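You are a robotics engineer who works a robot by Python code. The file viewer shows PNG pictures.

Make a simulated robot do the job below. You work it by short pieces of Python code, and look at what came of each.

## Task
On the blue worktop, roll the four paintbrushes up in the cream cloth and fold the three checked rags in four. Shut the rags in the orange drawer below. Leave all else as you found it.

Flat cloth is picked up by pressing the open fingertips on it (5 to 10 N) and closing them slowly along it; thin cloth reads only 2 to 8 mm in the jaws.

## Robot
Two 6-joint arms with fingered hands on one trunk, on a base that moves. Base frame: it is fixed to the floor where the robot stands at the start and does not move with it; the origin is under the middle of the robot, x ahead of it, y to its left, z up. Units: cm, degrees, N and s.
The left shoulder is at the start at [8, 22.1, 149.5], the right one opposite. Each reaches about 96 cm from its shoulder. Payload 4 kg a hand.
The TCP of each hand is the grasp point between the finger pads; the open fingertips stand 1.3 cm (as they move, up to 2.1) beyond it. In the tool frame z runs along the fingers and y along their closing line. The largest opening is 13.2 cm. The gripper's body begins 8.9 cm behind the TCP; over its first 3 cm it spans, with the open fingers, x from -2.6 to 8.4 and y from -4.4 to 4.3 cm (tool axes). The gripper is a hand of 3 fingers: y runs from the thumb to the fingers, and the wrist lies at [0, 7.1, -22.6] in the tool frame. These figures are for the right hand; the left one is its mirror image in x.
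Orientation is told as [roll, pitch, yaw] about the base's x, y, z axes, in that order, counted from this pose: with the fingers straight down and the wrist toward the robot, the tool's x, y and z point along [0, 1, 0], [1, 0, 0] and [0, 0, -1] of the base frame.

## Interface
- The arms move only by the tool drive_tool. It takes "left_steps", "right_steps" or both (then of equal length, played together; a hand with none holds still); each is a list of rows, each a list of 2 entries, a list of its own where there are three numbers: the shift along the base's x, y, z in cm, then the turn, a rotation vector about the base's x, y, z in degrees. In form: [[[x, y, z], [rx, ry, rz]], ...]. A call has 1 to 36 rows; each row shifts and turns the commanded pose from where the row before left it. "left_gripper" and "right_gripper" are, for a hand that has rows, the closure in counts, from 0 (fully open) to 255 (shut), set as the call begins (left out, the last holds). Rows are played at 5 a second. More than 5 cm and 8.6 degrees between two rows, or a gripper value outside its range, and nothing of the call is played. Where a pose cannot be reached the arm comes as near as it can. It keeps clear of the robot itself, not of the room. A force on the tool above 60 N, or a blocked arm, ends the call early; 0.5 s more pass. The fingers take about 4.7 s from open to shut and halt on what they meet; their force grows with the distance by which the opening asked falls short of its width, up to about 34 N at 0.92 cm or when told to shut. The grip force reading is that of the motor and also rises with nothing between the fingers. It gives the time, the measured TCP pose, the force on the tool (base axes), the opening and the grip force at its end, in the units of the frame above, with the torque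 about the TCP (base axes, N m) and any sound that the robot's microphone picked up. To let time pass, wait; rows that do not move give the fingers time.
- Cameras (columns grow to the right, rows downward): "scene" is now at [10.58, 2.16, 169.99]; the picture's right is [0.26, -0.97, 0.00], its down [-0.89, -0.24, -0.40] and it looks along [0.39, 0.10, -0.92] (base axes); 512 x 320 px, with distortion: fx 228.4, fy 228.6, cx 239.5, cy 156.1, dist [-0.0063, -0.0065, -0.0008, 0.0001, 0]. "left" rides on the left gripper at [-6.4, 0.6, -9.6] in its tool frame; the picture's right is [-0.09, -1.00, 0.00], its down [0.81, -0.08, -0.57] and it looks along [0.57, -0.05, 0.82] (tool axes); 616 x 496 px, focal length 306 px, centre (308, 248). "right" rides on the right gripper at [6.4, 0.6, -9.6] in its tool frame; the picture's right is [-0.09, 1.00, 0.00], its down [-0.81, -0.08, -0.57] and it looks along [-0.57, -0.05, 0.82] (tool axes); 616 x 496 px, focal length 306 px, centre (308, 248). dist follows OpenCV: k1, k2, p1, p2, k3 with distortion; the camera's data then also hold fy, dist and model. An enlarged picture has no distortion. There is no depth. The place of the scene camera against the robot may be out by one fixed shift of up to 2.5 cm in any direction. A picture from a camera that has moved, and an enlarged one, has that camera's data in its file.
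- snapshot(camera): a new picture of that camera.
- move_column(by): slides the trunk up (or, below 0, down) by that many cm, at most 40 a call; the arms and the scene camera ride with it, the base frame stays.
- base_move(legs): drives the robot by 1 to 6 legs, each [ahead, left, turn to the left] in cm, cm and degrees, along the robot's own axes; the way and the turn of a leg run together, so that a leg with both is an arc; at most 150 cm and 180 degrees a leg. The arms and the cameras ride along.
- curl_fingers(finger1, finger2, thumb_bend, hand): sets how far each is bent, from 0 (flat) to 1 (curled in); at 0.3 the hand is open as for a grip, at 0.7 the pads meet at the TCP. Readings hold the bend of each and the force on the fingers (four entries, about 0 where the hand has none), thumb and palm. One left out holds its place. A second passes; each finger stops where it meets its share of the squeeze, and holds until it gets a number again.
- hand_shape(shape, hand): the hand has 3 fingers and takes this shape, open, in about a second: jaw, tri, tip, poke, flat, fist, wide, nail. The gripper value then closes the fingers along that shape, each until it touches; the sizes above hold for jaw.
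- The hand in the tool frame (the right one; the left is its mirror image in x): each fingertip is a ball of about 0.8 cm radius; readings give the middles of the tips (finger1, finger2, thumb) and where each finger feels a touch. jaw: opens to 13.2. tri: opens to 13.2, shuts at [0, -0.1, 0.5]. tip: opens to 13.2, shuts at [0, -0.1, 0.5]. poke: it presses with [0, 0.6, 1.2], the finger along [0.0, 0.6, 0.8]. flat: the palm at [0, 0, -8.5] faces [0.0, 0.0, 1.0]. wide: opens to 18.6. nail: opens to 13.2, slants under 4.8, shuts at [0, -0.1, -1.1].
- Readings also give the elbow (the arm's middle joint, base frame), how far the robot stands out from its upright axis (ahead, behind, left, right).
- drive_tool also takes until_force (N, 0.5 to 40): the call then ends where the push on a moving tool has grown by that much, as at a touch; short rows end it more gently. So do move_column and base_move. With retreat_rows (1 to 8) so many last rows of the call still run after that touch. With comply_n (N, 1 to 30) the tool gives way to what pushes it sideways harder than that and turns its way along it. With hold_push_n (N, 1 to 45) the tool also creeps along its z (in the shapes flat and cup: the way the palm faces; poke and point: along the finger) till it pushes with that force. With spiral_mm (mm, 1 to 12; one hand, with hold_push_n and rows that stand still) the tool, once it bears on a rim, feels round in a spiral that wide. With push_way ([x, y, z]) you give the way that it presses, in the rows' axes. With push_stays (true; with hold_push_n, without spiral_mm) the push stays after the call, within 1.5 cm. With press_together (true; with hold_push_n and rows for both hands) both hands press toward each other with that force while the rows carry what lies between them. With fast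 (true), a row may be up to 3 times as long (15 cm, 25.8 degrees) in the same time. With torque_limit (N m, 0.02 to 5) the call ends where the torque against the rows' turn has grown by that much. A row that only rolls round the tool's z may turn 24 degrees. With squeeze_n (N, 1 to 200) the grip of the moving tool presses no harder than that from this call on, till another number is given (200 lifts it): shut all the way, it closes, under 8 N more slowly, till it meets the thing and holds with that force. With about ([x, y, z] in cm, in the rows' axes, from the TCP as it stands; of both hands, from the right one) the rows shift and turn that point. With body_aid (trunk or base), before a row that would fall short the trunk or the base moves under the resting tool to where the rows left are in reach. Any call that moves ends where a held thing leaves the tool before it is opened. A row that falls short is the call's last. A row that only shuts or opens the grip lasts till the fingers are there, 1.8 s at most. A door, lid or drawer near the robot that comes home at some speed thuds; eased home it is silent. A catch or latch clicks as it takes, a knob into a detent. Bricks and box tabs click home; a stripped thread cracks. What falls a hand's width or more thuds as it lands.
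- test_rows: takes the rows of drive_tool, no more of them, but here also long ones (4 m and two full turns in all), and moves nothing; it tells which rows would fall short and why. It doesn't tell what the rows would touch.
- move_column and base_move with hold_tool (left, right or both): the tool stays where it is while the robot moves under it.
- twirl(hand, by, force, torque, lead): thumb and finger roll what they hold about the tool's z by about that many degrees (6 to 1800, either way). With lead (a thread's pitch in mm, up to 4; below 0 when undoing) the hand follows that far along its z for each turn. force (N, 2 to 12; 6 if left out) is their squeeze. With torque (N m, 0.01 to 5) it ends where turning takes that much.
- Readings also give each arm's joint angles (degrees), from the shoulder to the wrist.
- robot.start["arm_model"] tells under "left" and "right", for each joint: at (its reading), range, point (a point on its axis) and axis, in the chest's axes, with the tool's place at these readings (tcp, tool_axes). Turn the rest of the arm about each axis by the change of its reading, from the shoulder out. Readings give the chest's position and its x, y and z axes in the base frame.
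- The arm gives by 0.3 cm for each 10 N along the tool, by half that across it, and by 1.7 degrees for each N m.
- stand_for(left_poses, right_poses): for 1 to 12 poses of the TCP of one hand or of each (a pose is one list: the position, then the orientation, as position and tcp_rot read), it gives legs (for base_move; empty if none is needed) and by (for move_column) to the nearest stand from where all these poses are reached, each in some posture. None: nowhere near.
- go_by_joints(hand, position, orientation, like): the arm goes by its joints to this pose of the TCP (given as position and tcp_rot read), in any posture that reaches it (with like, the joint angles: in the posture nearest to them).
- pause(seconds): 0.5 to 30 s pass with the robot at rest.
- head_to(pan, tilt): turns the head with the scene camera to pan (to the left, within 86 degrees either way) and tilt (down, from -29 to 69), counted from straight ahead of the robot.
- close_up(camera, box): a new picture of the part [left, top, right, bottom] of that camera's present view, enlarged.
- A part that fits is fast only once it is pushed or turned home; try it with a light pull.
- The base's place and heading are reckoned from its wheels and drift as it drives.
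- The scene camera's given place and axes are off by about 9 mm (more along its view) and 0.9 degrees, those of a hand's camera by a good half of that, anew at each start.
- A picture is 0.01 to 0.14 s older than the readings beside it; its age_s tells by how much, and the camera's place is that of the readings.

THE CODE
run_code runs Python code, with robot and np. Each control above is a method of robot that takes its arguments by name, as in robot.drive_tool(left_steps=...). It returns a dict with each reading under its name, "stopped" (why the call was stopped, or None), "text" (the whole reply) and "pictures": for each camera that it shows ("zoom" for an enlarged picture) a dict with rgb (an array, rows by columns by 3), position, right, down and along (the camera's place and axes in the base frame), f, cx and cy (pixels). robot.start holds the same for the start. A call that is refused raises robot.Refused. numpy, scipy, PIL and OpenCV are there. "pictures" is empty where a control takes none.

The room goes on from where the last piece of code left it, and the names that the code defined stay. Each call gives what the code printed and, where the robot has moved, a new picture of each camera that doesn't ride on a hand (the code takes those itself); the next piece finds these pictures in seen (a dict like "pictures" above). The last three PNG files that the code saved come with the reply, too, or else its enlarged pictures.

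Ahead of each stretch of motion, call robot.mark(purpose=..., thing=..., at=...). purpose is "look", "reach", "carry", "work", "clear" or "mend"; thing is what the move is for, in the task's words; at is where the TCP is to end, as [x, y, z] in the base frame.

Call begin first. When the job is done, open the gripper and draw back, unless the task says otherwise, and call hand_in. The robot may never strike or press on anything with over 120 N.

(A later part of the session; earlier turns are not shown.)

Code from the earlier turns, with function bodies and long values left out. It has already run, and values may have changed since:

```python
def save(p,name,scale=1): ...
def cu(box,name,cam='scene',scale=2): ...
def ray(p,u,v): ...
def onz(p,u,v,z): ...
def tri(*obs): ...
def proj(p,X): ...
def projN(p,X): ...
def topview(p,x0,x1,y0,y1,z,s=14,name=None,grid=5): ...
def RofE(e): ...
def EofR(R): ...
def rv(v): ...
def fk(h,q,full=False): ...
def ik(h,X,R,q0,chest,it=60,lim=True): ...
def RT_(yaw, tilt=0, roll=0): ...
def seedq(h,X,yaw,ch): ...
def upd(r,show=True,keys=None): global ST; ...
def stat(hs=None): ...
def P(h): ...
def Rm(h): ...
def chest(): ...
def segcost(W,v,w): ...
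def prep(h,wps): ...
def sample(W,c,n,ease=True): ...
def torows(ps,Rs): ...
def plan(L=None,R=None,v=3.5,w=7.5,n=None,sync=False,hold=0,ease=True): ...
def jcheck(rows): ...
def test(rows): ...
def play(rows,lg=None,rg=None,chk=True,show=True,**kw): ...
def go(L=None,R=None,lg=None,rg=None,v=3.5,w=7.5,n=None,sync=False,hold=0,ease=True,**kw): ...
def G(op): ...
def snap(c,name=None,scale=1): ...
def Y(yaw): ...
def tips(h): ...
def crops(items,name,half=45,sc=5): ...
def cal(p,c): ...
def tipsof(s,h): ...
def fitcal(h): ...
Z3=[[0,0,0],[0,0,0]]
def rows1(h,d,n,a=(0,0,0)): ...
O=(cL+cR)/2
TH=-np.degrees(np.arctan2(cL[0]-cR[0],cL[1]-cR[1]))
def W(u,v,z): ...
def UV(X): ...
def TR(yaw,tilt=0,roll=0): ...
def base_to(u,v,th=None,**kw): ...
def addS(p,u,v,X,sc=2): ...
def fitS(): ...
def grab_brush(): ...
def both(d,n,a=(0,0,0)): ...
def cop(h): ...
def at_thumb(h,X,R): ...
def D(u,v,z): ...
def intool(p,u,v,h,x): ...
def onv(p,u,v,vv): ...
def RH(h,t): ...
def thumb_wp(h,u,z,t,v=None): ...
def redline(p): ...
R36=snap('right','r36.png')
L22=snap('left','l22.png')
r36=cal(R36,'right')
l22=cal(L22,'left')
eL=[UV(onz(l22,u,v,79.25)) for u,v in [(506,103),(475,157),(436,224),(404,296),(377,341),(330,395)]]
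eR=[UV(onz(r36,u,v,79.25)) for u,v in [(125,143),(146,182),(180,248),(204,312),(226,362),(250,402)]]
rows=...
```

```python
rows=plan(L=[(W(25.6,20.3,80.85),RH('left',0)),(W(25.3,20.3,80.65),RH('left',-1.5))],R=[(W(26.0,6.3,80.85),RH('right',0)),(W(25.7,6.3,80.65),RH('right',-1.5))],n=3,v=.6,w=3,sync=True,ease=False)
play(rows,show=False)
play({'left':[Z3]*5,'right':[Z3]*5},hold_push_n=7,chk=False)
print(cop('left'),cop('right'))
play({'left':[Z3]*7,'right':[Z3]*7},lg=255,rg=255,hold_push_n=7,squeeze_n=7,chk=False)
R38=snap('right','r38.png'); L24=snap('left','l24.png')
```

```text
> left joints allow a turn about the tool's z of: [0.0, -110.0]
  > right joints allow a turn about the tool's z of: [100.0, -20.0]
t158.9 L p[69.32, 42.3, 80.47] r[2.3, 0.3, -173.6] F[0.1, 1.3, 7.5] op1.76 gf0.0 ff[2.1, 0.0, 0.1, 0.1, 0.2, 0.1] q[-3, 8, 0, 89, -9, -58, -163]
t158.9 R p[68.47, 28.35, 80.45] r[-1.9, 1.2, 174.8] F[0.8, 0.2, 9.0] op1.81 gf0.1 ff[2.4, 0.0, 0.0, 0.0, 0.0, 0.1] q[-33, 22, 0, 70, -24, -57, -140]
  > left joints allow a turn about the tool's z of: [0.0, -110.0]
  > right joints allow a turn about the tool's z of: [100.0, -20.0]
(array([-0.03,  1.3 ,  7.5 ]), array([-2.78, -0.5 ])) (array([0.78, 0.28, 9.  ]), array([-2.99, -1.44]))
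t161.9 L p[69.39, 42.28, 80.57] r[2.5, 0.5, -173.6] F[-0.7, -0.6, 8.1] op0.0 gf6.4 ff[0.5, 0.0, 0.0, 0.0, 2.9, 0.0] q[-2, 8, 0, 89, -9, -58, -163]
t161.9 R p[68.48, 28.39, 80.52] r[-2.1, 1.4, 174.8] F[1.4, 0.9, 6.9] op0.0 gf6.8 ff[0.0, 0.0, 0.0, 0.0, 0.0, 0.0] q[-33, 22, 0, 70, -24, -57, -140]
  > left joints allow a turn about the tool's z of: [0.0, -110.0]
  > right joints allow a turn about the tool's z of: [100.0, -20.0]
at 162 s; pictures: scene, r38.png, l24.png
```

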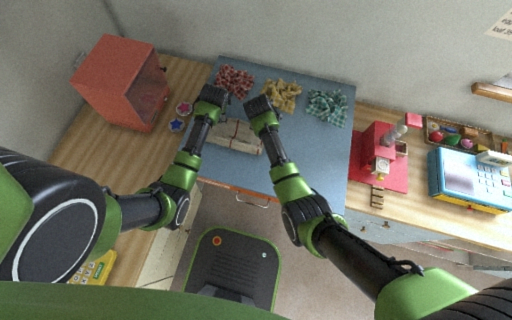

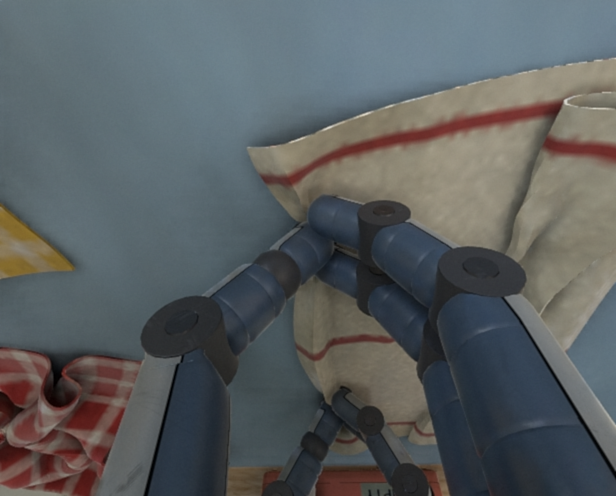

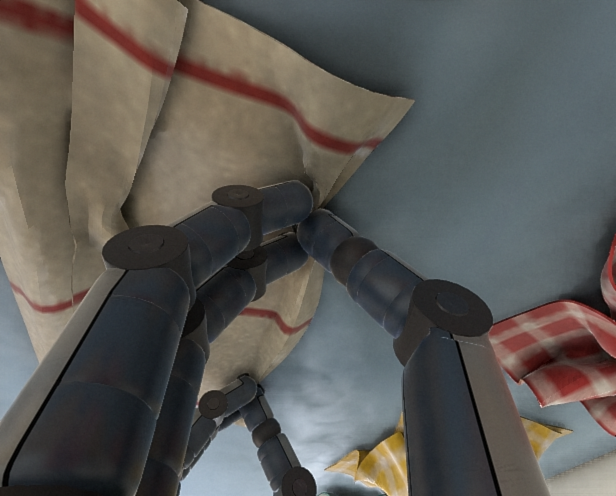

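```python
robot.mark(purpose='work',thing='cream cloth',at=W(10,6.3,81).tolist())
rows=plan(L=[(W(24.7,20.3,82.6),RH('left',-2)),(W(22.4,20.3,85.6),RH('left',-5)),(W(18.3,20.3,87.6),RH('left',-8))],R=[(W(25.0,6.3,82.6),RH('right',-2)),(W(22.5,6.3,85.8),RH('right',-5)),(W(18.3,6.3,87.9),RH('right',-8))],v=1.3,sync=True)
jcheck(rows); play(rows,squeeze_n=15)
R39=snap('right','r39.png'); L25=snap('left','l25.png')
```

```text
jc left 11 min [  -3.   -5.    0.   89.   -9.  -63. -164.] max [  -2.    9.    0.  114.   -8.  -58. -163.] minabsJ6 58.0 err 0.0
  jc right 11 min [ -40.   10.    0.   70.  -29.  -69. -141.] max [ -33.   22.    0.   97.  -24.  -57. -138.] minabsJ6 57.0 err 0.0
t164.5 L p[62.48, 42.95, 87.31] r[3.3, 7.4, -173.4] F[0.0, 0.1, 0.2] op0.0 gf15.1 ff[0.1, 0.0, 0.0, 0.1, 0.0, 0.1] q[-4, -5, 0, 114, -10, -62, -163]
t164.5 R p[61.09, 28.93, 87.55] r[-1.9, 7.7, 174.4] F[1.0, 0.3, 0.2] op0.0 gf2.7 ff[0.0, 0.1, 0.0, 0.1, 0.1, 0.1] q[-40, 10, 0, 97, -30, -69, -138]
  > left joints allow a turn about the tool's z of: [0.0, -90.0]
  > right joints allow a turn about the tool's z of: [80.0, -20.0]
at 165 s; pictures: scene, r39.png, l25.png
```

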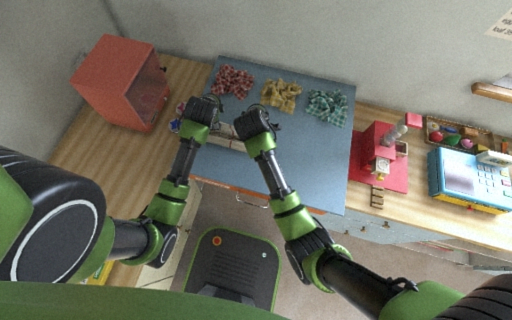

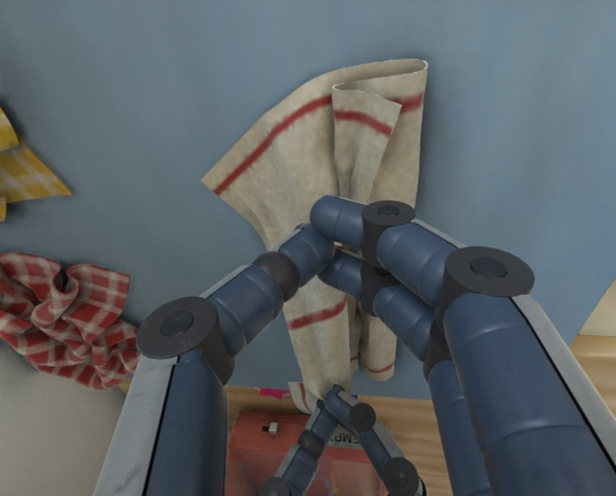

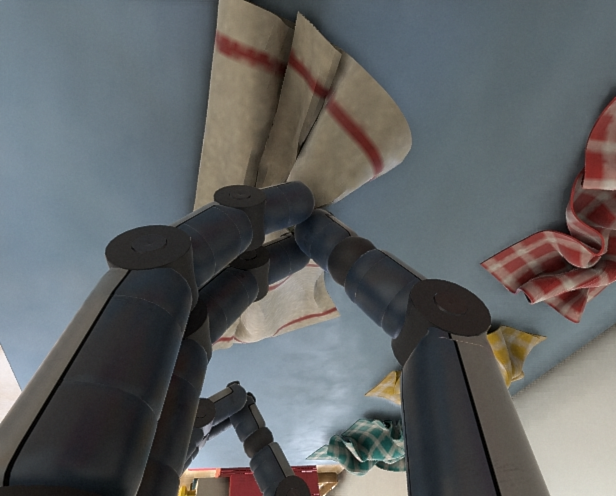

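```python
r39=cal(R39,'right'); l25=cal(L25,'left')
X,e=tri((r39,201,181),(l25,340,316)); print('corner',UV(X),e)
X,e=tri((r39,216,193),(l25,335,309)); print('stripe',UV(X),e)
print('mid stripe',[onv(r39,288,326,vv) for vv in (13.5,14,14.5)])
Z14=cu([190,105,286,165],'z14.png')
A=robot.close_up(camera='left',box=[200,230,380,374])['pictures']['zoom']; save(A,'a.png',1.5)
Bz=robot.close_up(camera='right',box=[170,150,450,430])['pictures']['zoom']; save(Bz,'b.png',1.5)
```

```text
corner [26.96  6.96 79.37] [0.06042518418396217, 0.06042518418394819]
stripe [26.16  7.82 79.4 ] [0.08375093396180071, 0.08375093396180833]
mid stripe [array([21.13, 13.5 , 85.42]), array([21.27, 14.  , 85.04]), array([21.41, 14.5 , 84.65])]
at 169 s; pictures: z14.png, a.png, b.png
```

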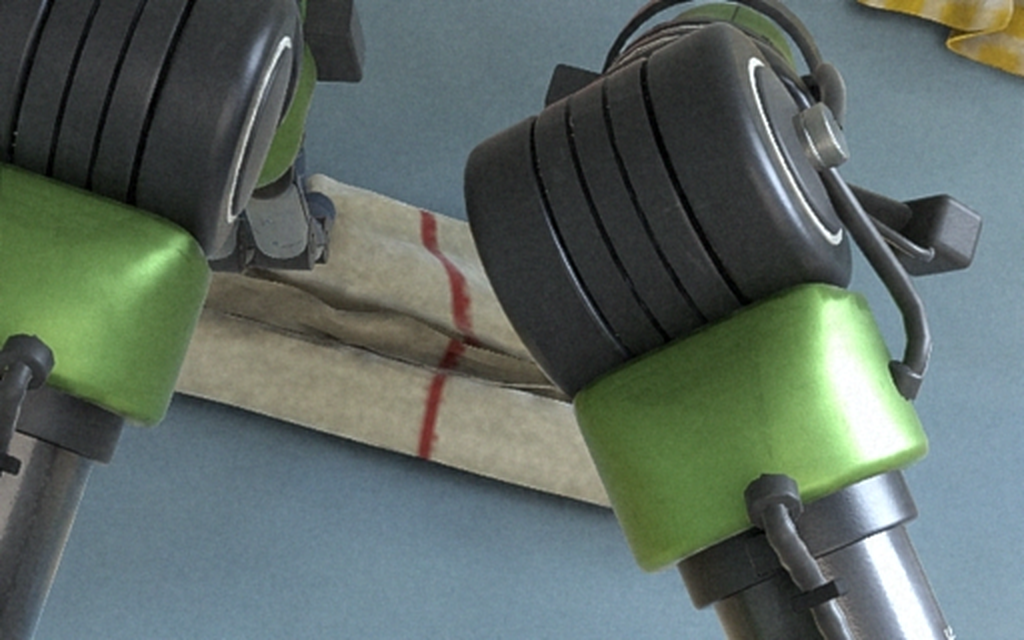

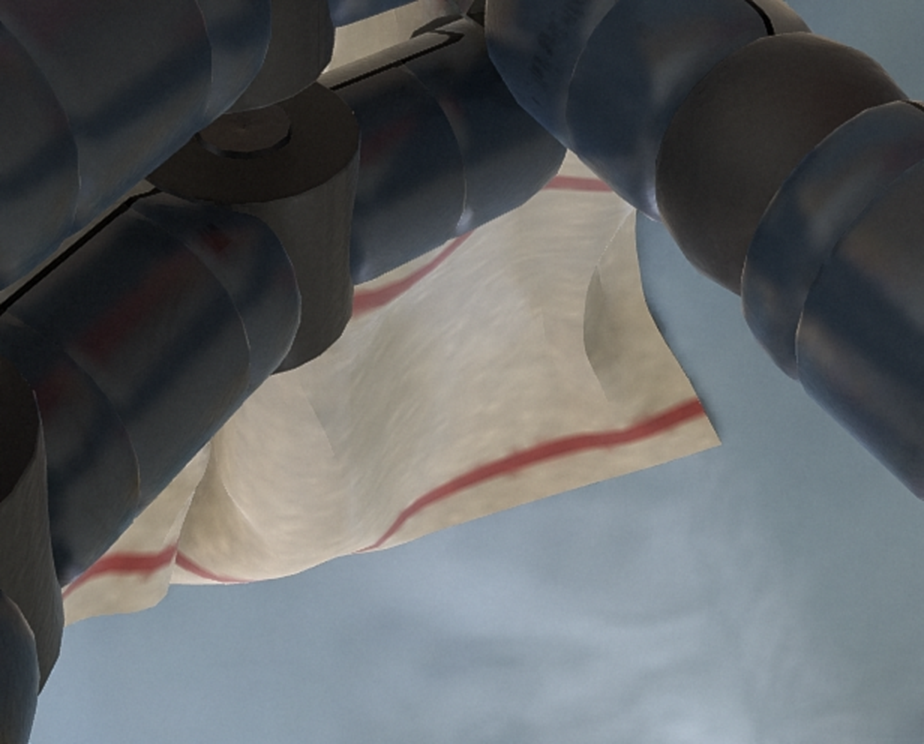

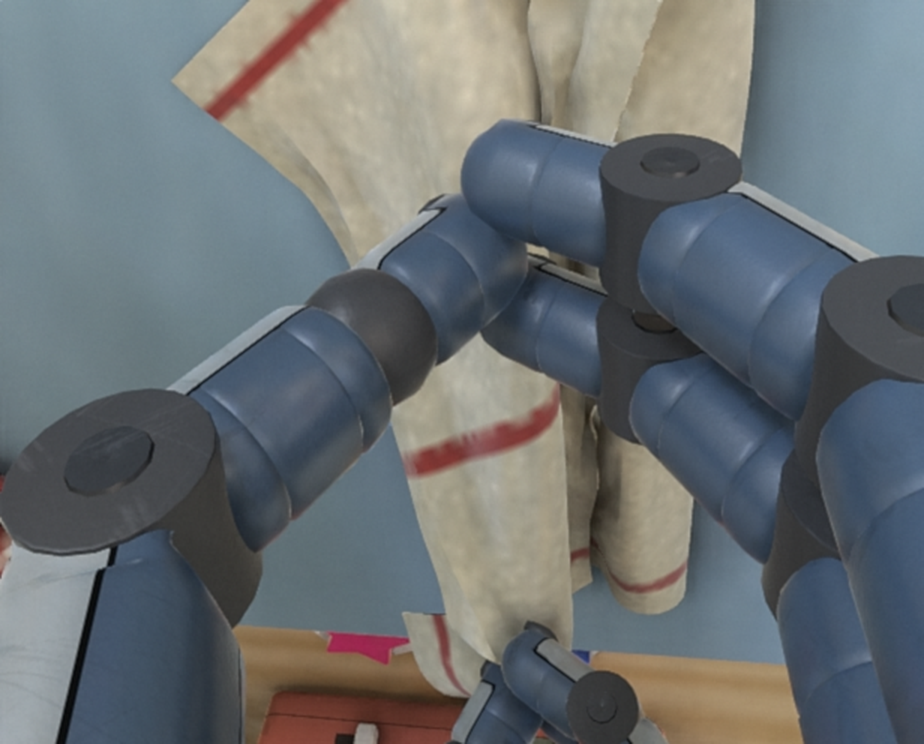

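```python
z14=cal(Z14,'scene'); qa=cal(A,'left'); qb=cal(Bz,'right')
def dens(pts,n=12): return np.vstack([np.linspace(a,b,n,endpoint=False) for a,b in zip(pts[:-1],pts[1:])])
cR_=dens(np.array([(172,82),(208,113),(260,155),(303,190),(335,235),(355,265),(392,425),(410,472),(440,590),(450,660)])/1.5)
def match(p,uv,q,curve):
    best=min(((tri((p,*uv),(q,*c)),c) for c in curve),key=lambda t:t[0][1][0]); return UV(best[0][0]),round(best[0][1][0],2)
for uv in [(721,443),(700,405),(665,345),(645,295),(636,250),(636,210)]: print('L',uv,match(qa,np.array(uv)/1.5,qb,cR_))
print('mid',UV(tri((z14,428/2,212/2),(qb,410/1.5,472/1.5))[0]))
for uv in [(465,222),(380,197)]: print('S',uv,match(z14,np.array(uv)/2,qb,cR_))
print('stripe R',[UV(onz(qa,u/1.5,v/1.5,79.3)) for u,v in [(700,405),(600,437),(500,462),(420,505)]])
```

```text
L (721, 443) (array([26.85,  7.15, 79.47]), 0.01)
L (700, 405) (array([26.08,  8.07, 79.5 ]), 0.01)
L (665, 345) (array([24.93,  9.41, 79.51]), 0.02)
L (645, 295) (array([20.48, 17.4 , 86.75]), 0.0)
L (636, 250) (array([21.59, 15.35, 83.91]), 0.0)
L (636, 210) (array([23.36, 12.33, 79.71]), 0.0)
mid [21.59 15.93 83.66]
S (465, 222) (array([32.56, 17.74, 64.34]), 0.01)
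S (380, 197) (array([21.5 , 17.74, 83.9 ]), 0.0)
stripe R [array([26.21,  7.85, 79.3 ]), array([24.77,  6.73, 79.3 ]), array([23.23,  5.78, 79.3 ]), array([22.17,  4.37, 79.3 ])]
at 169 s; pictures: none, as the robot has not moved
```

```python
robot.mark(purpose='mend',thing='cream cloth',at=W(22.8,8.3,80.5).tolist())
def TT(yaw,tilt=0): return rv([0,0,TH])@RofE([0,0,yaw])@rv([tilt,0,0])  # tilt about tool x
print(UV(O+TT(180,10)@np.array([0,-1,0])), UV(O+TR(180,10)@np.array([0,-1,0])))
rows=plan(R=[(W(21.5,7.3,85.5),TR(195)),(W(22.9,8.2,82.0),TR(204))],v=1.3,w=5,n=7)
jcheck(rows); play(rows,rg=G(2.7))
R40=snap('right','r40.png'); r40=cal(R40,'right')
print([UV(t) for t in tips('right')],[proj(r40,np.r_[t[:2],79.3]) for t in tips('right')])
```

```text
[ 0.98 -0.    0.17] [ 0.98 -0.   -0.17]
  jc right 9 min [ -39.   11.    0.   76.  -28.  -68. -168.] max [ -34.   20.    0.   95.   -8.  -56. -140.] minabsJ6 56.0 err 0.0
t171.8 R p[65.94, 30.53, 81.99] r[0.1, -0.1, -162.0] F[0.6, -0.1, 0.5] op2.72 gf0.1 ff[0.1, 0.0, 0.0, 0.1, 0.0, 0.1] q[-34, 19, 0, 77, -8, -57, -168]
  > right joints allow a turn about the tool's z of: [140.0, 0.0]
[array([21.57,  6.33, 81.5 ]), array([20.55,  8.55, 81.48]), array([24.96,  9.22, 81.61])] [array([369.03, 186.41]), array([369.05, 235.17]), array([273.3 , 221.77])]
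at 172 s; pictures: scene, r40.png
```

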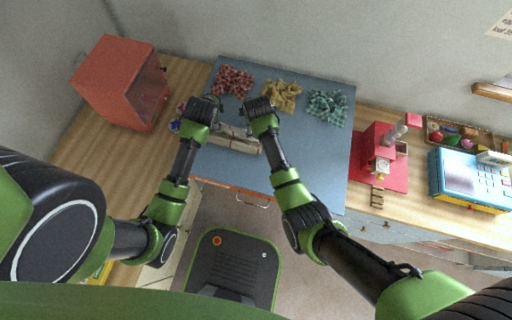

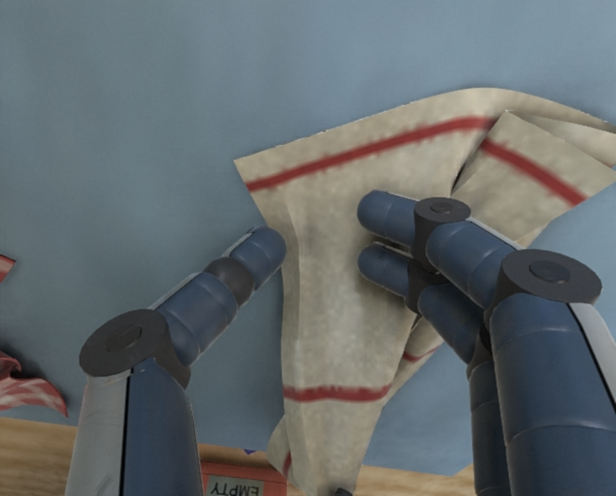

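```python
def pinch(hs,dz=-2.0,f=7,n=8):
    play({h:rows1(h,[0,0,dz],max(2,int(abs(dz)/.35)))[h] for h in hs},until_force=4,show=False)
    play({h:[Z3]*4 for h in hs},hold_push_n=f,chk=False,show=False)
    print('cop',[cop(h) for h in hs])
    return play({h:[Z3]*n for h in hs},**{h[0]+'g':255 for h in hs},hold_push_n=f,squeeze_n=7,chk=False)
go(R=[(W(22.8,8.15,81.4),TR(204))],show=False)
pinch(['right'],-1.4)
R41=snap('right','r41.png')
rows=plan(R=[(W(22.4,7.3,82.5),TR(200)),(W(21.2,5.8,85),TR(192))],v=1.2,w=4)
play(rows,squeeze_n=15)
R42=snap('right','r42.png'); L26=snap('left','l26.png')
```

```text
> right joints allow a turn about the tool's z of: [130.0, 0.0]
STOPPED: stopped in row 4 (right hand): the force on the tool changed by as much as was asked; the commanded pose now lies on the row's line, as far along as the tool got
  > right joints allow a turn about the tool's z of: [130.0, 0.0]
  > stopped in row 4 (right hand): the force on the tool changed by as much as was asked; the commanded pose now lies on the row's line, as far along as the tool got
  > right joints allow a turn about the tool's z of: [120.0, 0.0]
cop [(array([-0.54, -0.66,  8.  ]), array([-0.7 , -0.85]))]
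t182.1 R p[65.9, 30.47, 80.49] r[-0.2, 0.5, -161.1] F[0.6, 0.2, 7.3] op0.0 gf7.3 ff[0.0, 0.0, 0.0, 0.1, 0.0, 0.1] q[-34, 19, 0, 74, -8, -54, -168]
  > right joints allow a turn about the tool's z of: [120.0, 0.0]
t184.7 R p[63.82, 28.16, 84.62] r[0.0, -0.5, -173.8] F[1.1, -0.1, -0.5] op0.0 gf2.9 ff[0.1, 0.0, 0.1, 0.0, 0.0, 0.0] q[-34, 16, 0, 87, -16, -66, -156]
  > right joints allow a turn about the tool's z of: [100.0, -10.0]
at 185 s; pictures: scene, r41.png, r42.png, l26.png
```

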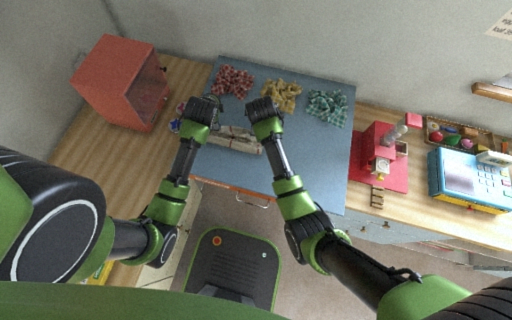

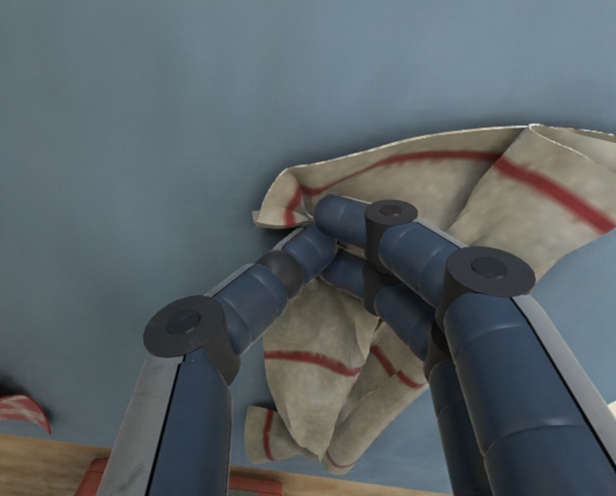

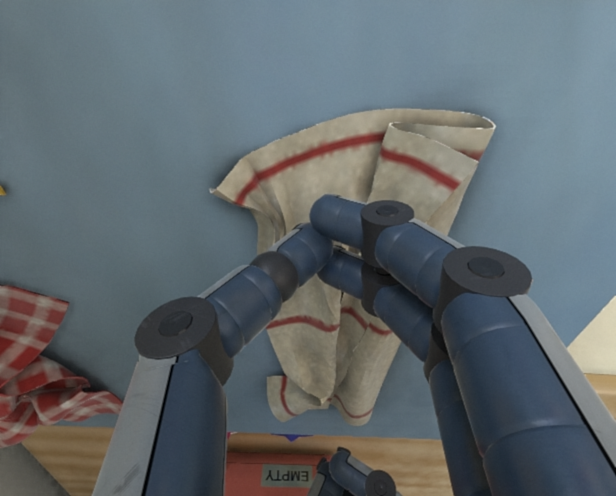

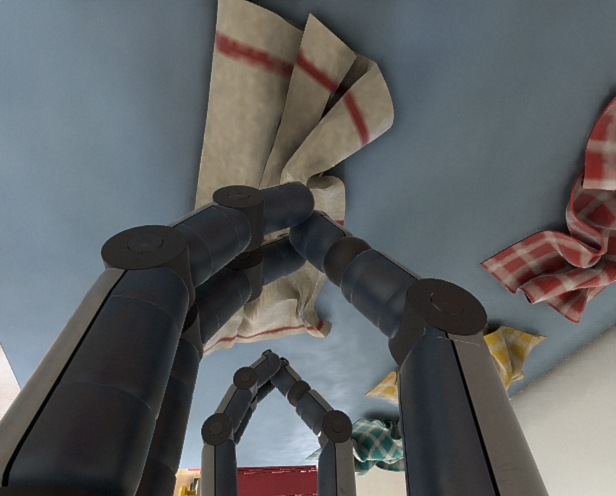

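```python
stat()
r42=cal(R42,'right'); l26=cal(L26,'left')
Z15=cu([190,105,286,165],'z15.png')
topview(r42,53,75,20,54,79.8,28,'a.png',grid=0)
topview(l26,53,75,20,54,79.8,28,'b.png',grid=0)
```

```text
t184.7 L p[62.49, 42.97, 87.29] r[3.3, 7.3, -173.4] F[0.0, -0.1, 0.5] op0.0 gf2.9 ff[0.0, 0.0, 0.0, 0.0, 0.0, 0.0] q[-4, -5, 0, 114, -10, -62, -163]
t184.7 R p[63.82, 28.16, 84.62] r[0.0, -0.5, -173.8] F[1.1, -0.1, -0.5] op0.0 gf2.9 ff[0.1, 0.0, 0.1, 0.0, 0.0, 0.0] q[-34, 16, 0, 87, -16, -66, -156]
at 187 s; pictures: z15.png, a.png, b.png
```

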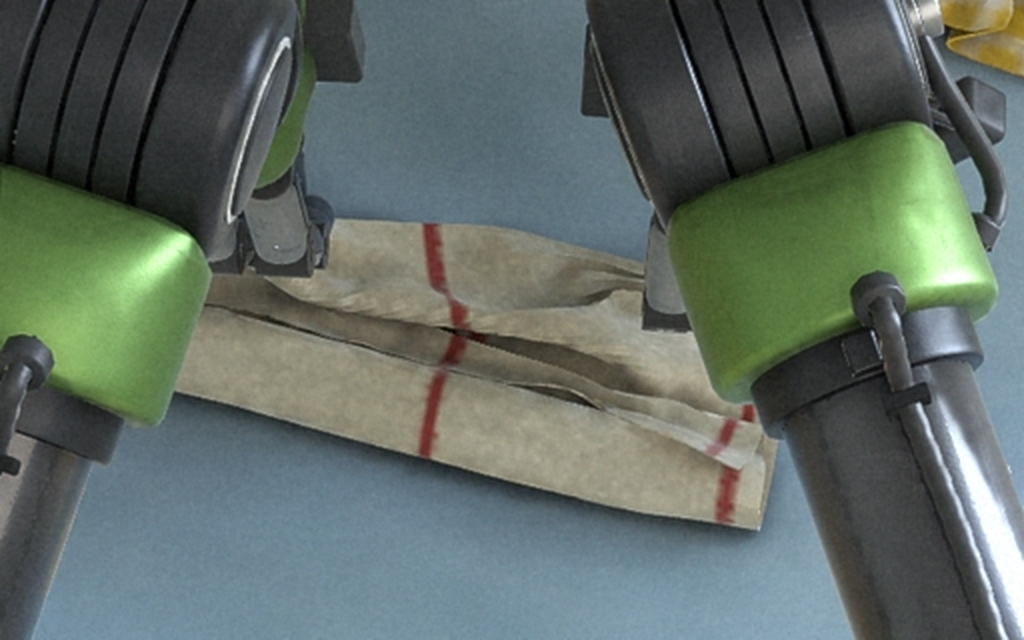

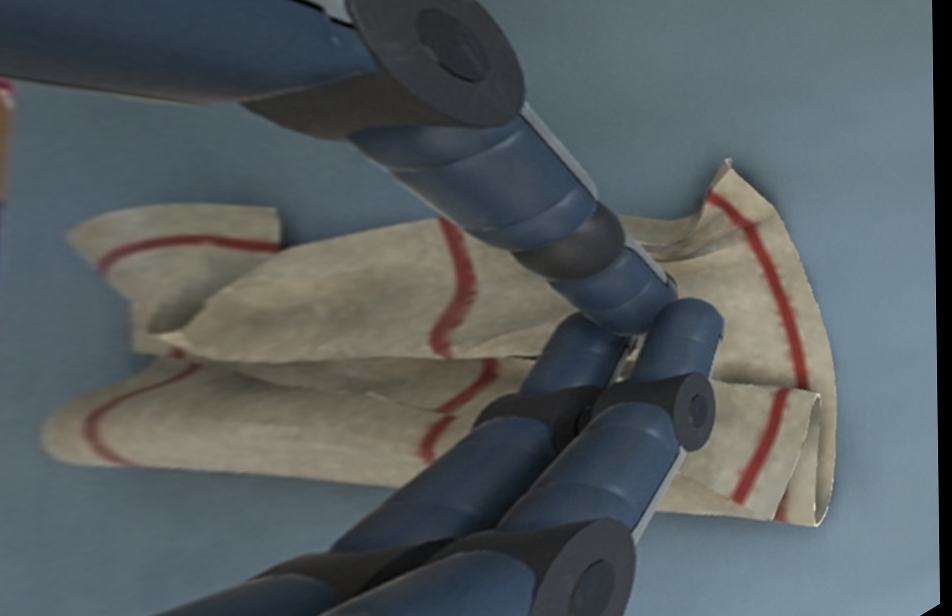

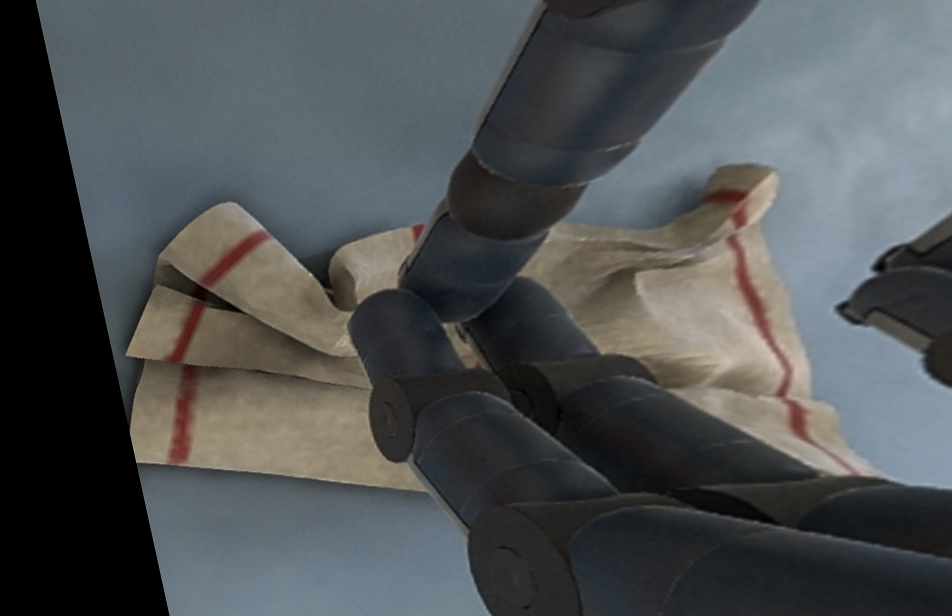

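```python
z15=cal(Z15,'scene')
A=robot.close_up(camera='left',box=[200,240,360,368])['pictures']['zoom']; save(A,'a.png',1.5)
Bz=robot.close_up(camera='right',box=[240,300,400,428])['pictures']['zoom']; save(Bz,'b.png',1.5)
C=robot.close_up(camera='left',box=[230,30,430,230])['pictures']['zoom']; save(C,'c.png',1.5)
for n,a,b in (('apex',(r42,326,402),(z15,275/2,283/2)),('mid edge',(r42,268,326),(z15,431/2,224/2)),('mid top',(r42,335,329),(z15,458/2,305/2)),('R corner',(r42,210,190),(l26,325,336)),('L corner',(r42,267,377),(l26,341,178)),('L stripe end',(r42,285,376),(l26,366,142))):
    X,e=tri(a,b); print(n,UV(X),np.round(e,2))
```

```text
apex [18.4  20.97 81.93] [0.36 0.36]
mid edge [23.41 16.41 79.42] [0.08 0.08]
mid top [19.2  14.04 81.37] [0.15 0.15]
R corner [26.02  5.52 80.64] [0.25 0.25]
L corner [22.34 20.21 80.59] [0.85 0.85]
L stripe end [22.04 22.2  79.68] [0.31 0.31]
at 190 s; pictures: a.png, b.png, c.png
```

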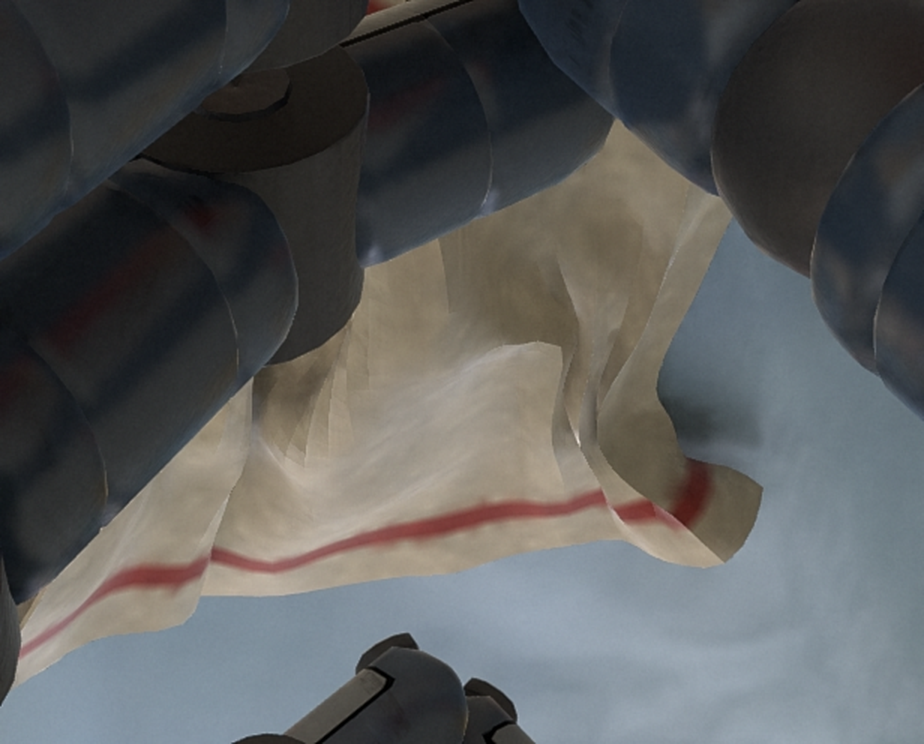

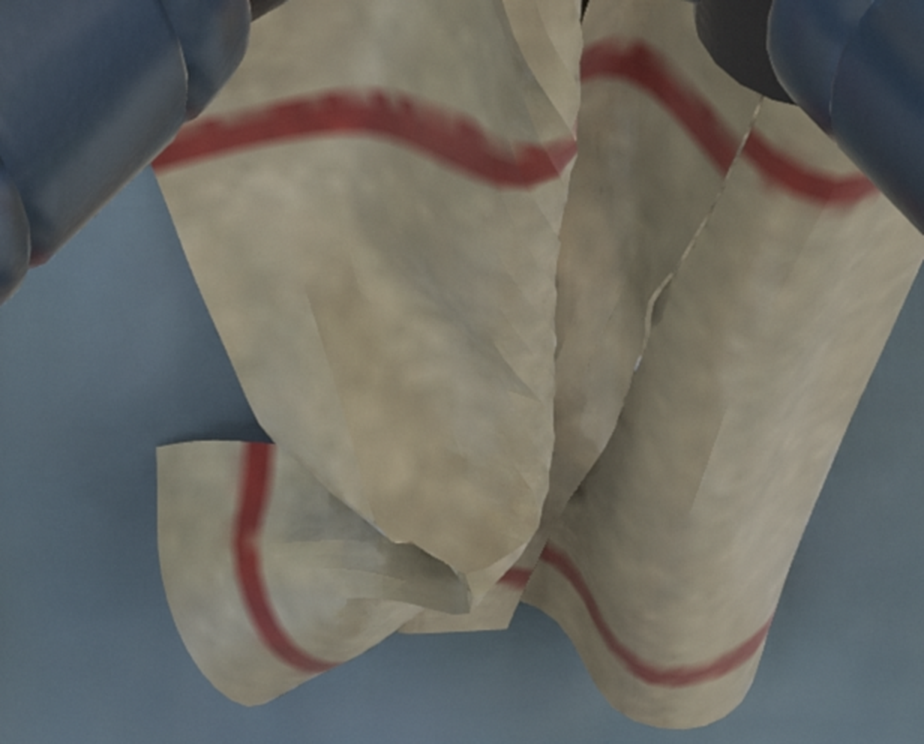

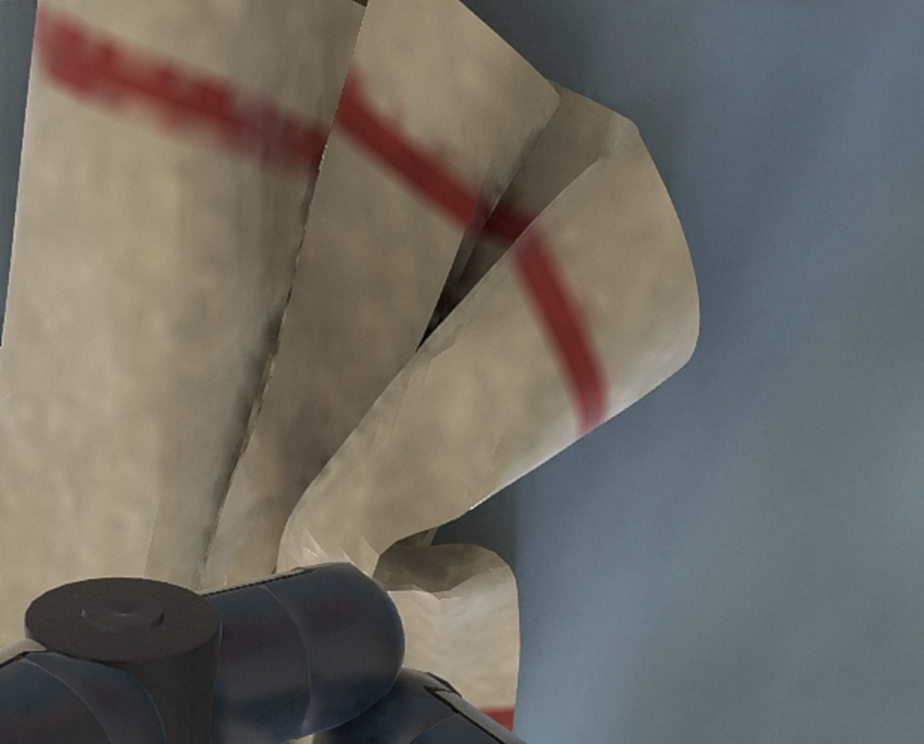

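```python
def at_pinch(X,R): return (np.array(X)-R@np.array([0,0,.5]),R)
RLp=TR(-168,13,-1); RRp=TR(186,0.7,0)
rows=plan(L=[at_pinch(W(19.2,20.9,84),RLp),at_pinch(W(19.3,20.9,82.6),RLp)],R=[(W(22.7,7.2,83.2),RRp),(W(22.9,7.6,81.8),RRp)],v=1.0,w=4,n=8,sync=True)
jcheck(rows); play(rows,lg=G(2.7),rg=G(3.0))
R43=snap('right','r43.png'); L27=snap('left','l27.png')
r43=cal(R43,'right'); l27=cal(L27,'left')
print([proj(r43,np.r_[t[:2],79.3]) for t in tips('right')],[proj(l27,t-[0,0,1.7]) for t in tips('left')])
```

```text
jc left 9 min [  -3.   -4.    0.   94.   -9.  -79. -167.] max [  -2.    9.    0.  113.   -8.  -64. -164.] minabsJ6 64.0 err 0.0
  jc right 9 min [ -35.   16.    0.   74.  -21.  -65. -155.] max [ -34.   21.    0.   85.  -16.  -61. -146.] minabsJ6 61.0 err 0.0
t194.5 L p[63.66, 43.44, 83.08] r[-1.5, -12.9, -173.2] F[0.1, 0.3, 0.8] op2.77 gf0.2 ff[0.0, 0.1, 0.0, 0.0, 0.1, 0.0] q[-2, 8, 0, 95, -8, -78, -166]
t194.5 R p[65.94, 29.93, 81.82] r[0.0, -0.1, -179.2] F[0.8, -0.1, 0.7] op2.97 gf0.1 ff[0.0, 0.1, 0.0, 0.0, 0.0, 0.0] q[-35, 20, 0, 76, -21, -61, -146]
  > left joints allow a turn about the tool's z of: [0.0, -80.0]
  > right joints allow a turn about the tool's z of: [40.0, -20.0]
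[array([376.66, 186.79]), array([373.18, 234.44]), array([270.75, 221.66])] [array([262.34, 182.66]), array([259.68, 230.3 ]), array([361.27, 214.79])]
at 194 s; pictures: scene, r43.png, l27.png
```

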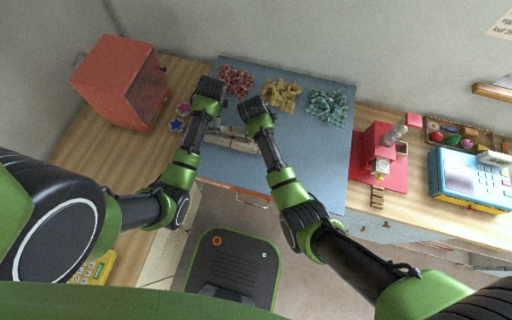

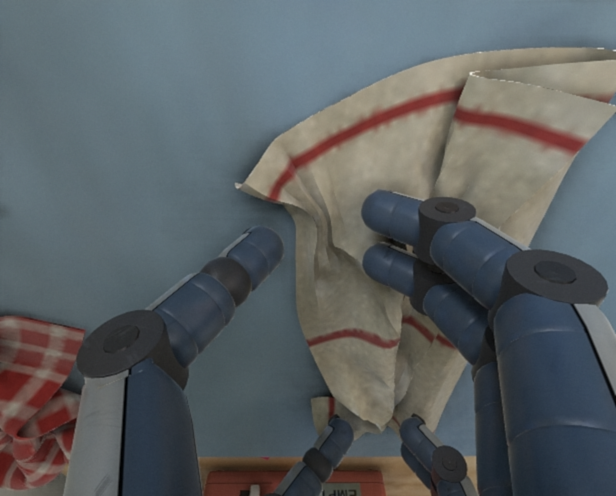

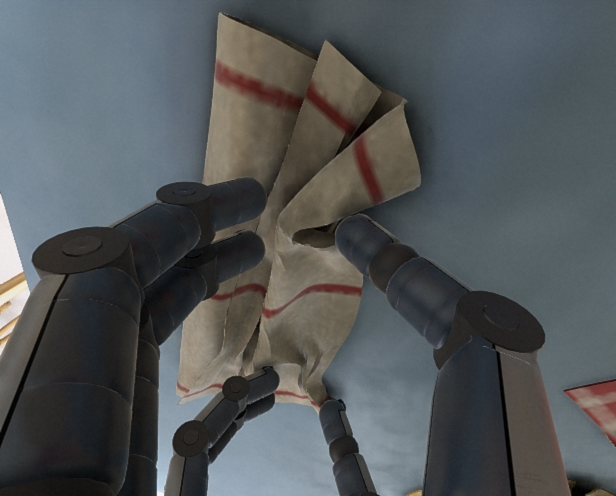

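```python
print(UV(onz(r43,278,190,79.6)),UV(onz(r43,285,180,79.6)))
RRp=TR(183,0.5,0)
rows=plan(L=[at_pinch(W(19.35,20.9,80.95),RLp)],R=[(W(22.8,6.1,81.7),RRp),(W(22.75,6.0,81.2),RRp)],v=.6,w=4,n=4)
play(rows,rg=G(2.3),show=False)
pinch(['right'],-1.2)
play({'left':[Z3]*7},lg=255,squeeze_n=15,chk=False)
R44=snap('right','r44.png'); L28=snap('left','l28.png')
```

```text
[24.87  6.26 79.6 ] [24.58  5.83 79.6 ]
  > left joints allow a turn about the tool's z of: [0.0, -90.0]
  > right joints allow a turn about the tool's z of: [50.0, -20.0]
STOPPED: stopped in row 3 (right hand): the force on the tool changed by as much as was asked; the commanded pose now lies on the row's line, as far along as the tool got
  > right joints allow a turn about the tool's z of: [50.0, -20.0]
  > stopped in row 3 (right hand): the force on the tool changed by as much as was asked; the commanded pose now lies on the row's line, as far along as the tool got
  > right joints allow a turn about the tool's z of: [50.0, -20.0]
cop [(array([0.36, 0.44, 7.6 ]), array([-0.39,  0.55]))]
t201.7 R p[65.6, 28.34, 80.48] r[0.0, -0.5, 177.3] F[0.0, 0.3, 7.3] op0.0 gf7.0 ff[0.0, 0.0, 0.1, 0.0, 0.1, 0.1] q[-34, 19, 0, 75, -23, -61, -143]
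  > right joints allow a turn about the tool's z of: [50.0, -20.0]
t205.1 L p[63.64, 43.54, 81.45] r[-2.0, -12.9, -173.1] F[-0.6, 0.5, 0.9] op0.0 gf14.8 ff[0.0, 0.0, 0.1, 0.0, 0.1, 0.0] q[-2, 8, 0, 93, -8, -75, -166]
  > left joints allow a turn about the tool's z of: [0.0, -90.0]
at 205 s; pictures: scene, r44.png, l28.png
```

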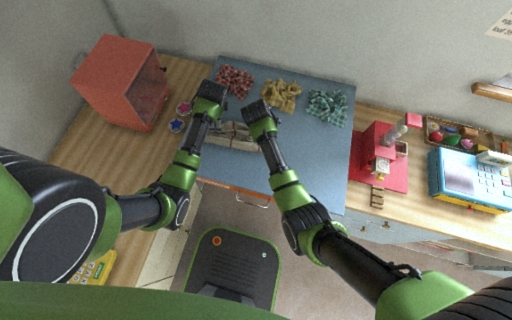

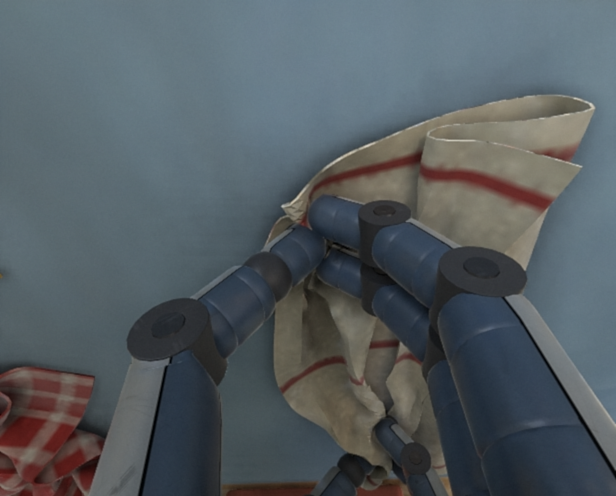

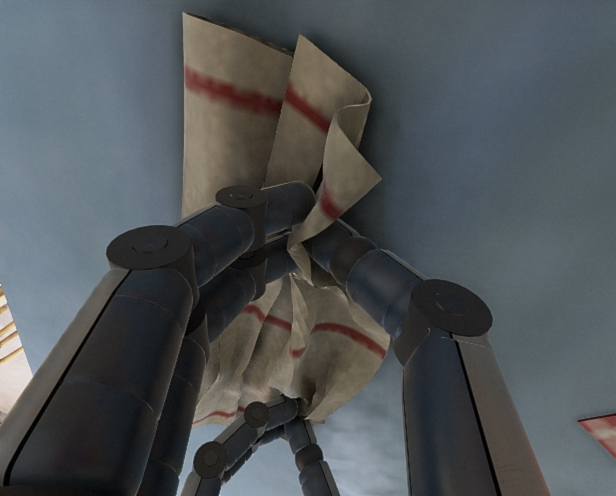

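```python
robot.mark(purpose='work',thing='cream cloth',at=W(10.5,4.5,81).tolist())
rows=plan(L=[(W(19.8,20.8,83.3),TR(-168,8,-1)),(W(18.6,20.7,86.3),TR(-168,0,-1))],R=[(W(22,5.4,82.8),TR(182,0,1)),(W(18.8,4.6,86.0),TR(180,-3,1))],v=1.0,w=4,sync=True)
play(rows,squeeze_n=20)
R45=snap('right','r45.png'); L29=snap('left','l29.png')
```

```text
t208.1 L p[62.86, 43.32, 86.35] r[1.0, -0.2, -173.4] F[0.2, 0.4, -0.5] op0.0 gf20.0 ff[0.0, 0.0, 0.1, 0.0, 0.1, 0.0] q[-3, 0, 0, 109, -9, -70, -165]
t208.1 R p[61.41, 27.25, 85.67] r[-1.1, 2.5, 174.4] F[0.9, 0.4, -0.1] op0.0 gf19.8 ff[0.0, 0.0, 0.0, 0.1, 0.1, 0.1] q[-36, 11, 0, 94, -25, -70, -142]
  > left joints allow a turn about the tool's z of: [0.0, -90.0]
  > right joints allow a turn about the tool's z of: [80.0, -20.0]
at 208 s; pictures: scene, r45.png, l29.png
```

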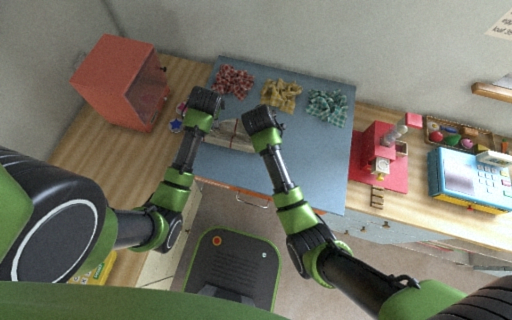

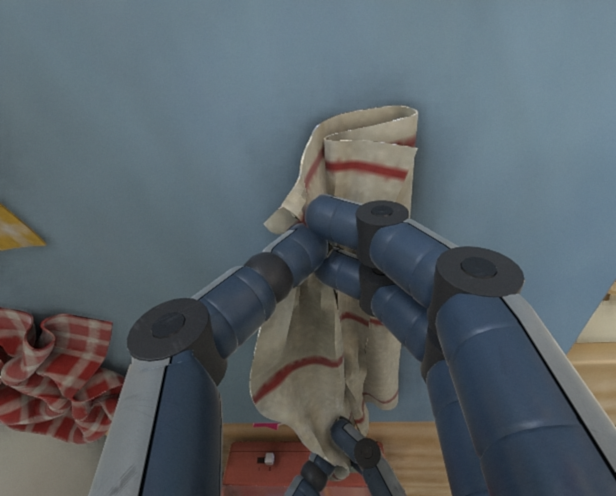

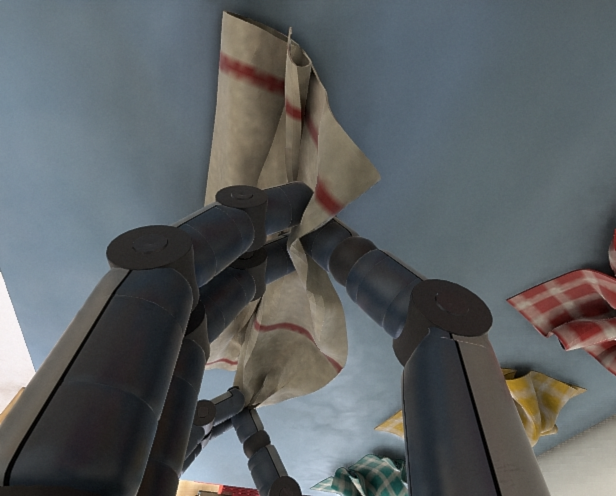

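```python
rows=plan(L=[(W(15.5,21.3,86.2),TR(-168,-4,-1)),(W(12.4,21.6,84.2),TR(-168,-8,-1)),(W(11.2,21.6,82.2),TR(-168,-10,-1))],R=[(W(15.5,3.8,86.2),TR(180,-5,1)),(W(12.4,3.4,84.2),TR(180,-8,1)),(W(11.2,3.4,82.2),TR(180,-10,1))],v=1.0,w=4,sync=True)
jcheck(rows); play(rows)
R46=snap('right','r46.png'); L30=snap('left','l30.png')
```

```text
jc left 12 min [  -3.  -18.    0.  109.  -11.  -69. -165.] max [  -2.   -1.    0.  117.   -9.  -49. -162.] minabsJ6 49.0 err 0.0
  jc right 12 min [ -45.   -2.    0.   94.  -36.  -71. -141.] max [ -37.   11.    0.  103.  -25.  -64. -129.] minabsJ6 64.0 err 0.0
t213.8 L p[55.54, 44.69, 82.23] r[3.5, 9.5, -173.7] F[-0.7, -9.0, 1.0] op0.0 gf19.9 ff[0.0, 0.1, 0.0, 0.0, 0.1, 0.0] q[-2, -18, 0, 117, -10, -49, -162]
t213.8 R p[53.78, 27.15, 82.26] r[-1.2, 10.2, 174.8] F[1.6, 10.1, 0.5] op0.0 gf19.3 ff[0.1, 0.1, 0.1, 0.1, 0.0, 0.0] q[-45, -3, 0, 102, -36, -64, -129]
  > left joints allow a turn about the tool's z of: [0.0, -100.0]
  > right joints allow a turn about the tool's z of: [80.0, -30.0]
at 214 s; pictures: scene, r46.png, l30.png
```

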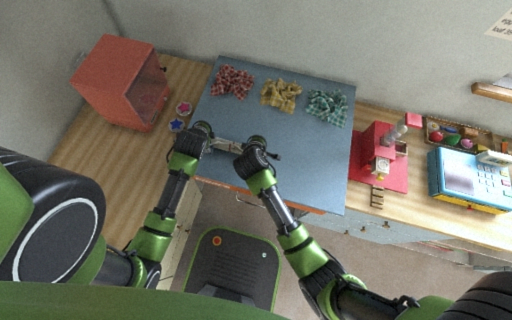

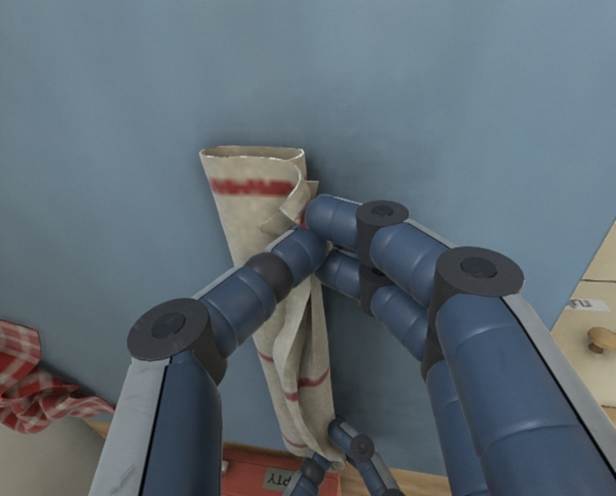

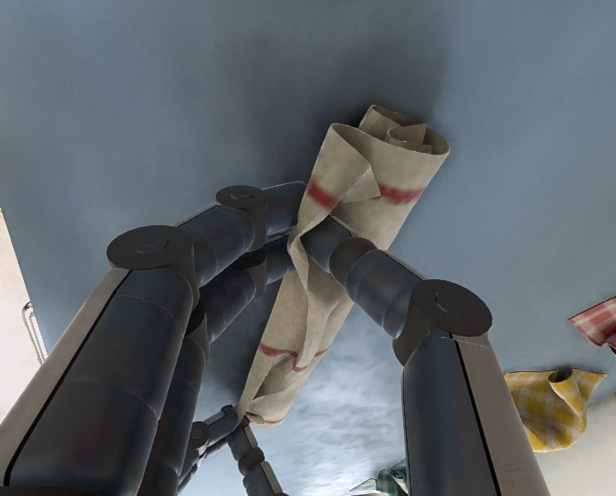

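```python
r46=cal(R46,'right'); l30=cal(L30,'left')
A=robot.close_up(camera='left',box=[290,80,470,224])['pictures']['zoom']; save(A,'a.png',1.5)
Bz=robot.close_up(camera='right',box=[220,320,400,464])['pictures']['zoom']; save(Bz,'b.png',1.5)
C=robot.close_up(camera='left',box=[200,290,380,434])['pictures']['zoom']; save(C,'c.png',1.5)
print('R end front',UV(onz(r46,200,152,79.9)),'R end rear',UV(onz(r46,303,150,79.9)),'L end front',UV(onz(l30,449,150,79.9)),'L rear',UV(onz(l30,373,106,79.6)))
print('stripe',[onv(r46,u,v,13.5) for u,v in [(258,352),(272,361),(286,395),(298,399),(300,385),(328,370)]])
print('stripe',[onv(l30,u,v,13.5) for u,v in [(260,346),(296,354),(296,369),(308,365),(326,350)]])
```

```text
R end front [16.44  0.68 79.9 ] R end rear [12.17  0.72 79.9 ] L end front [16.86 25.23 79.9 ] L rear [13.06 25.88 79.6 ]
stripe [array([16.31, 13.5 , 80.46]), array([15.23, 13.5 , 80.98]), array([13.87, 13.5 , 82.97]), array([13.15, 13.5 , 83.11]), array([13.2, 13.5, 82.3]), array([11.71, 13.5 , 81.18])]
stripe [array([11.35, 13.5 , 81.75]), array([13.32, 13.5 , 82.15]), array([13.21, 13.5 , 83.03]), array([13.92, 13.5 , 82.78]), array([15.16, 13.5 , 81.82])]
at 218 s; pictures: a.png, b.png, c.png
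```

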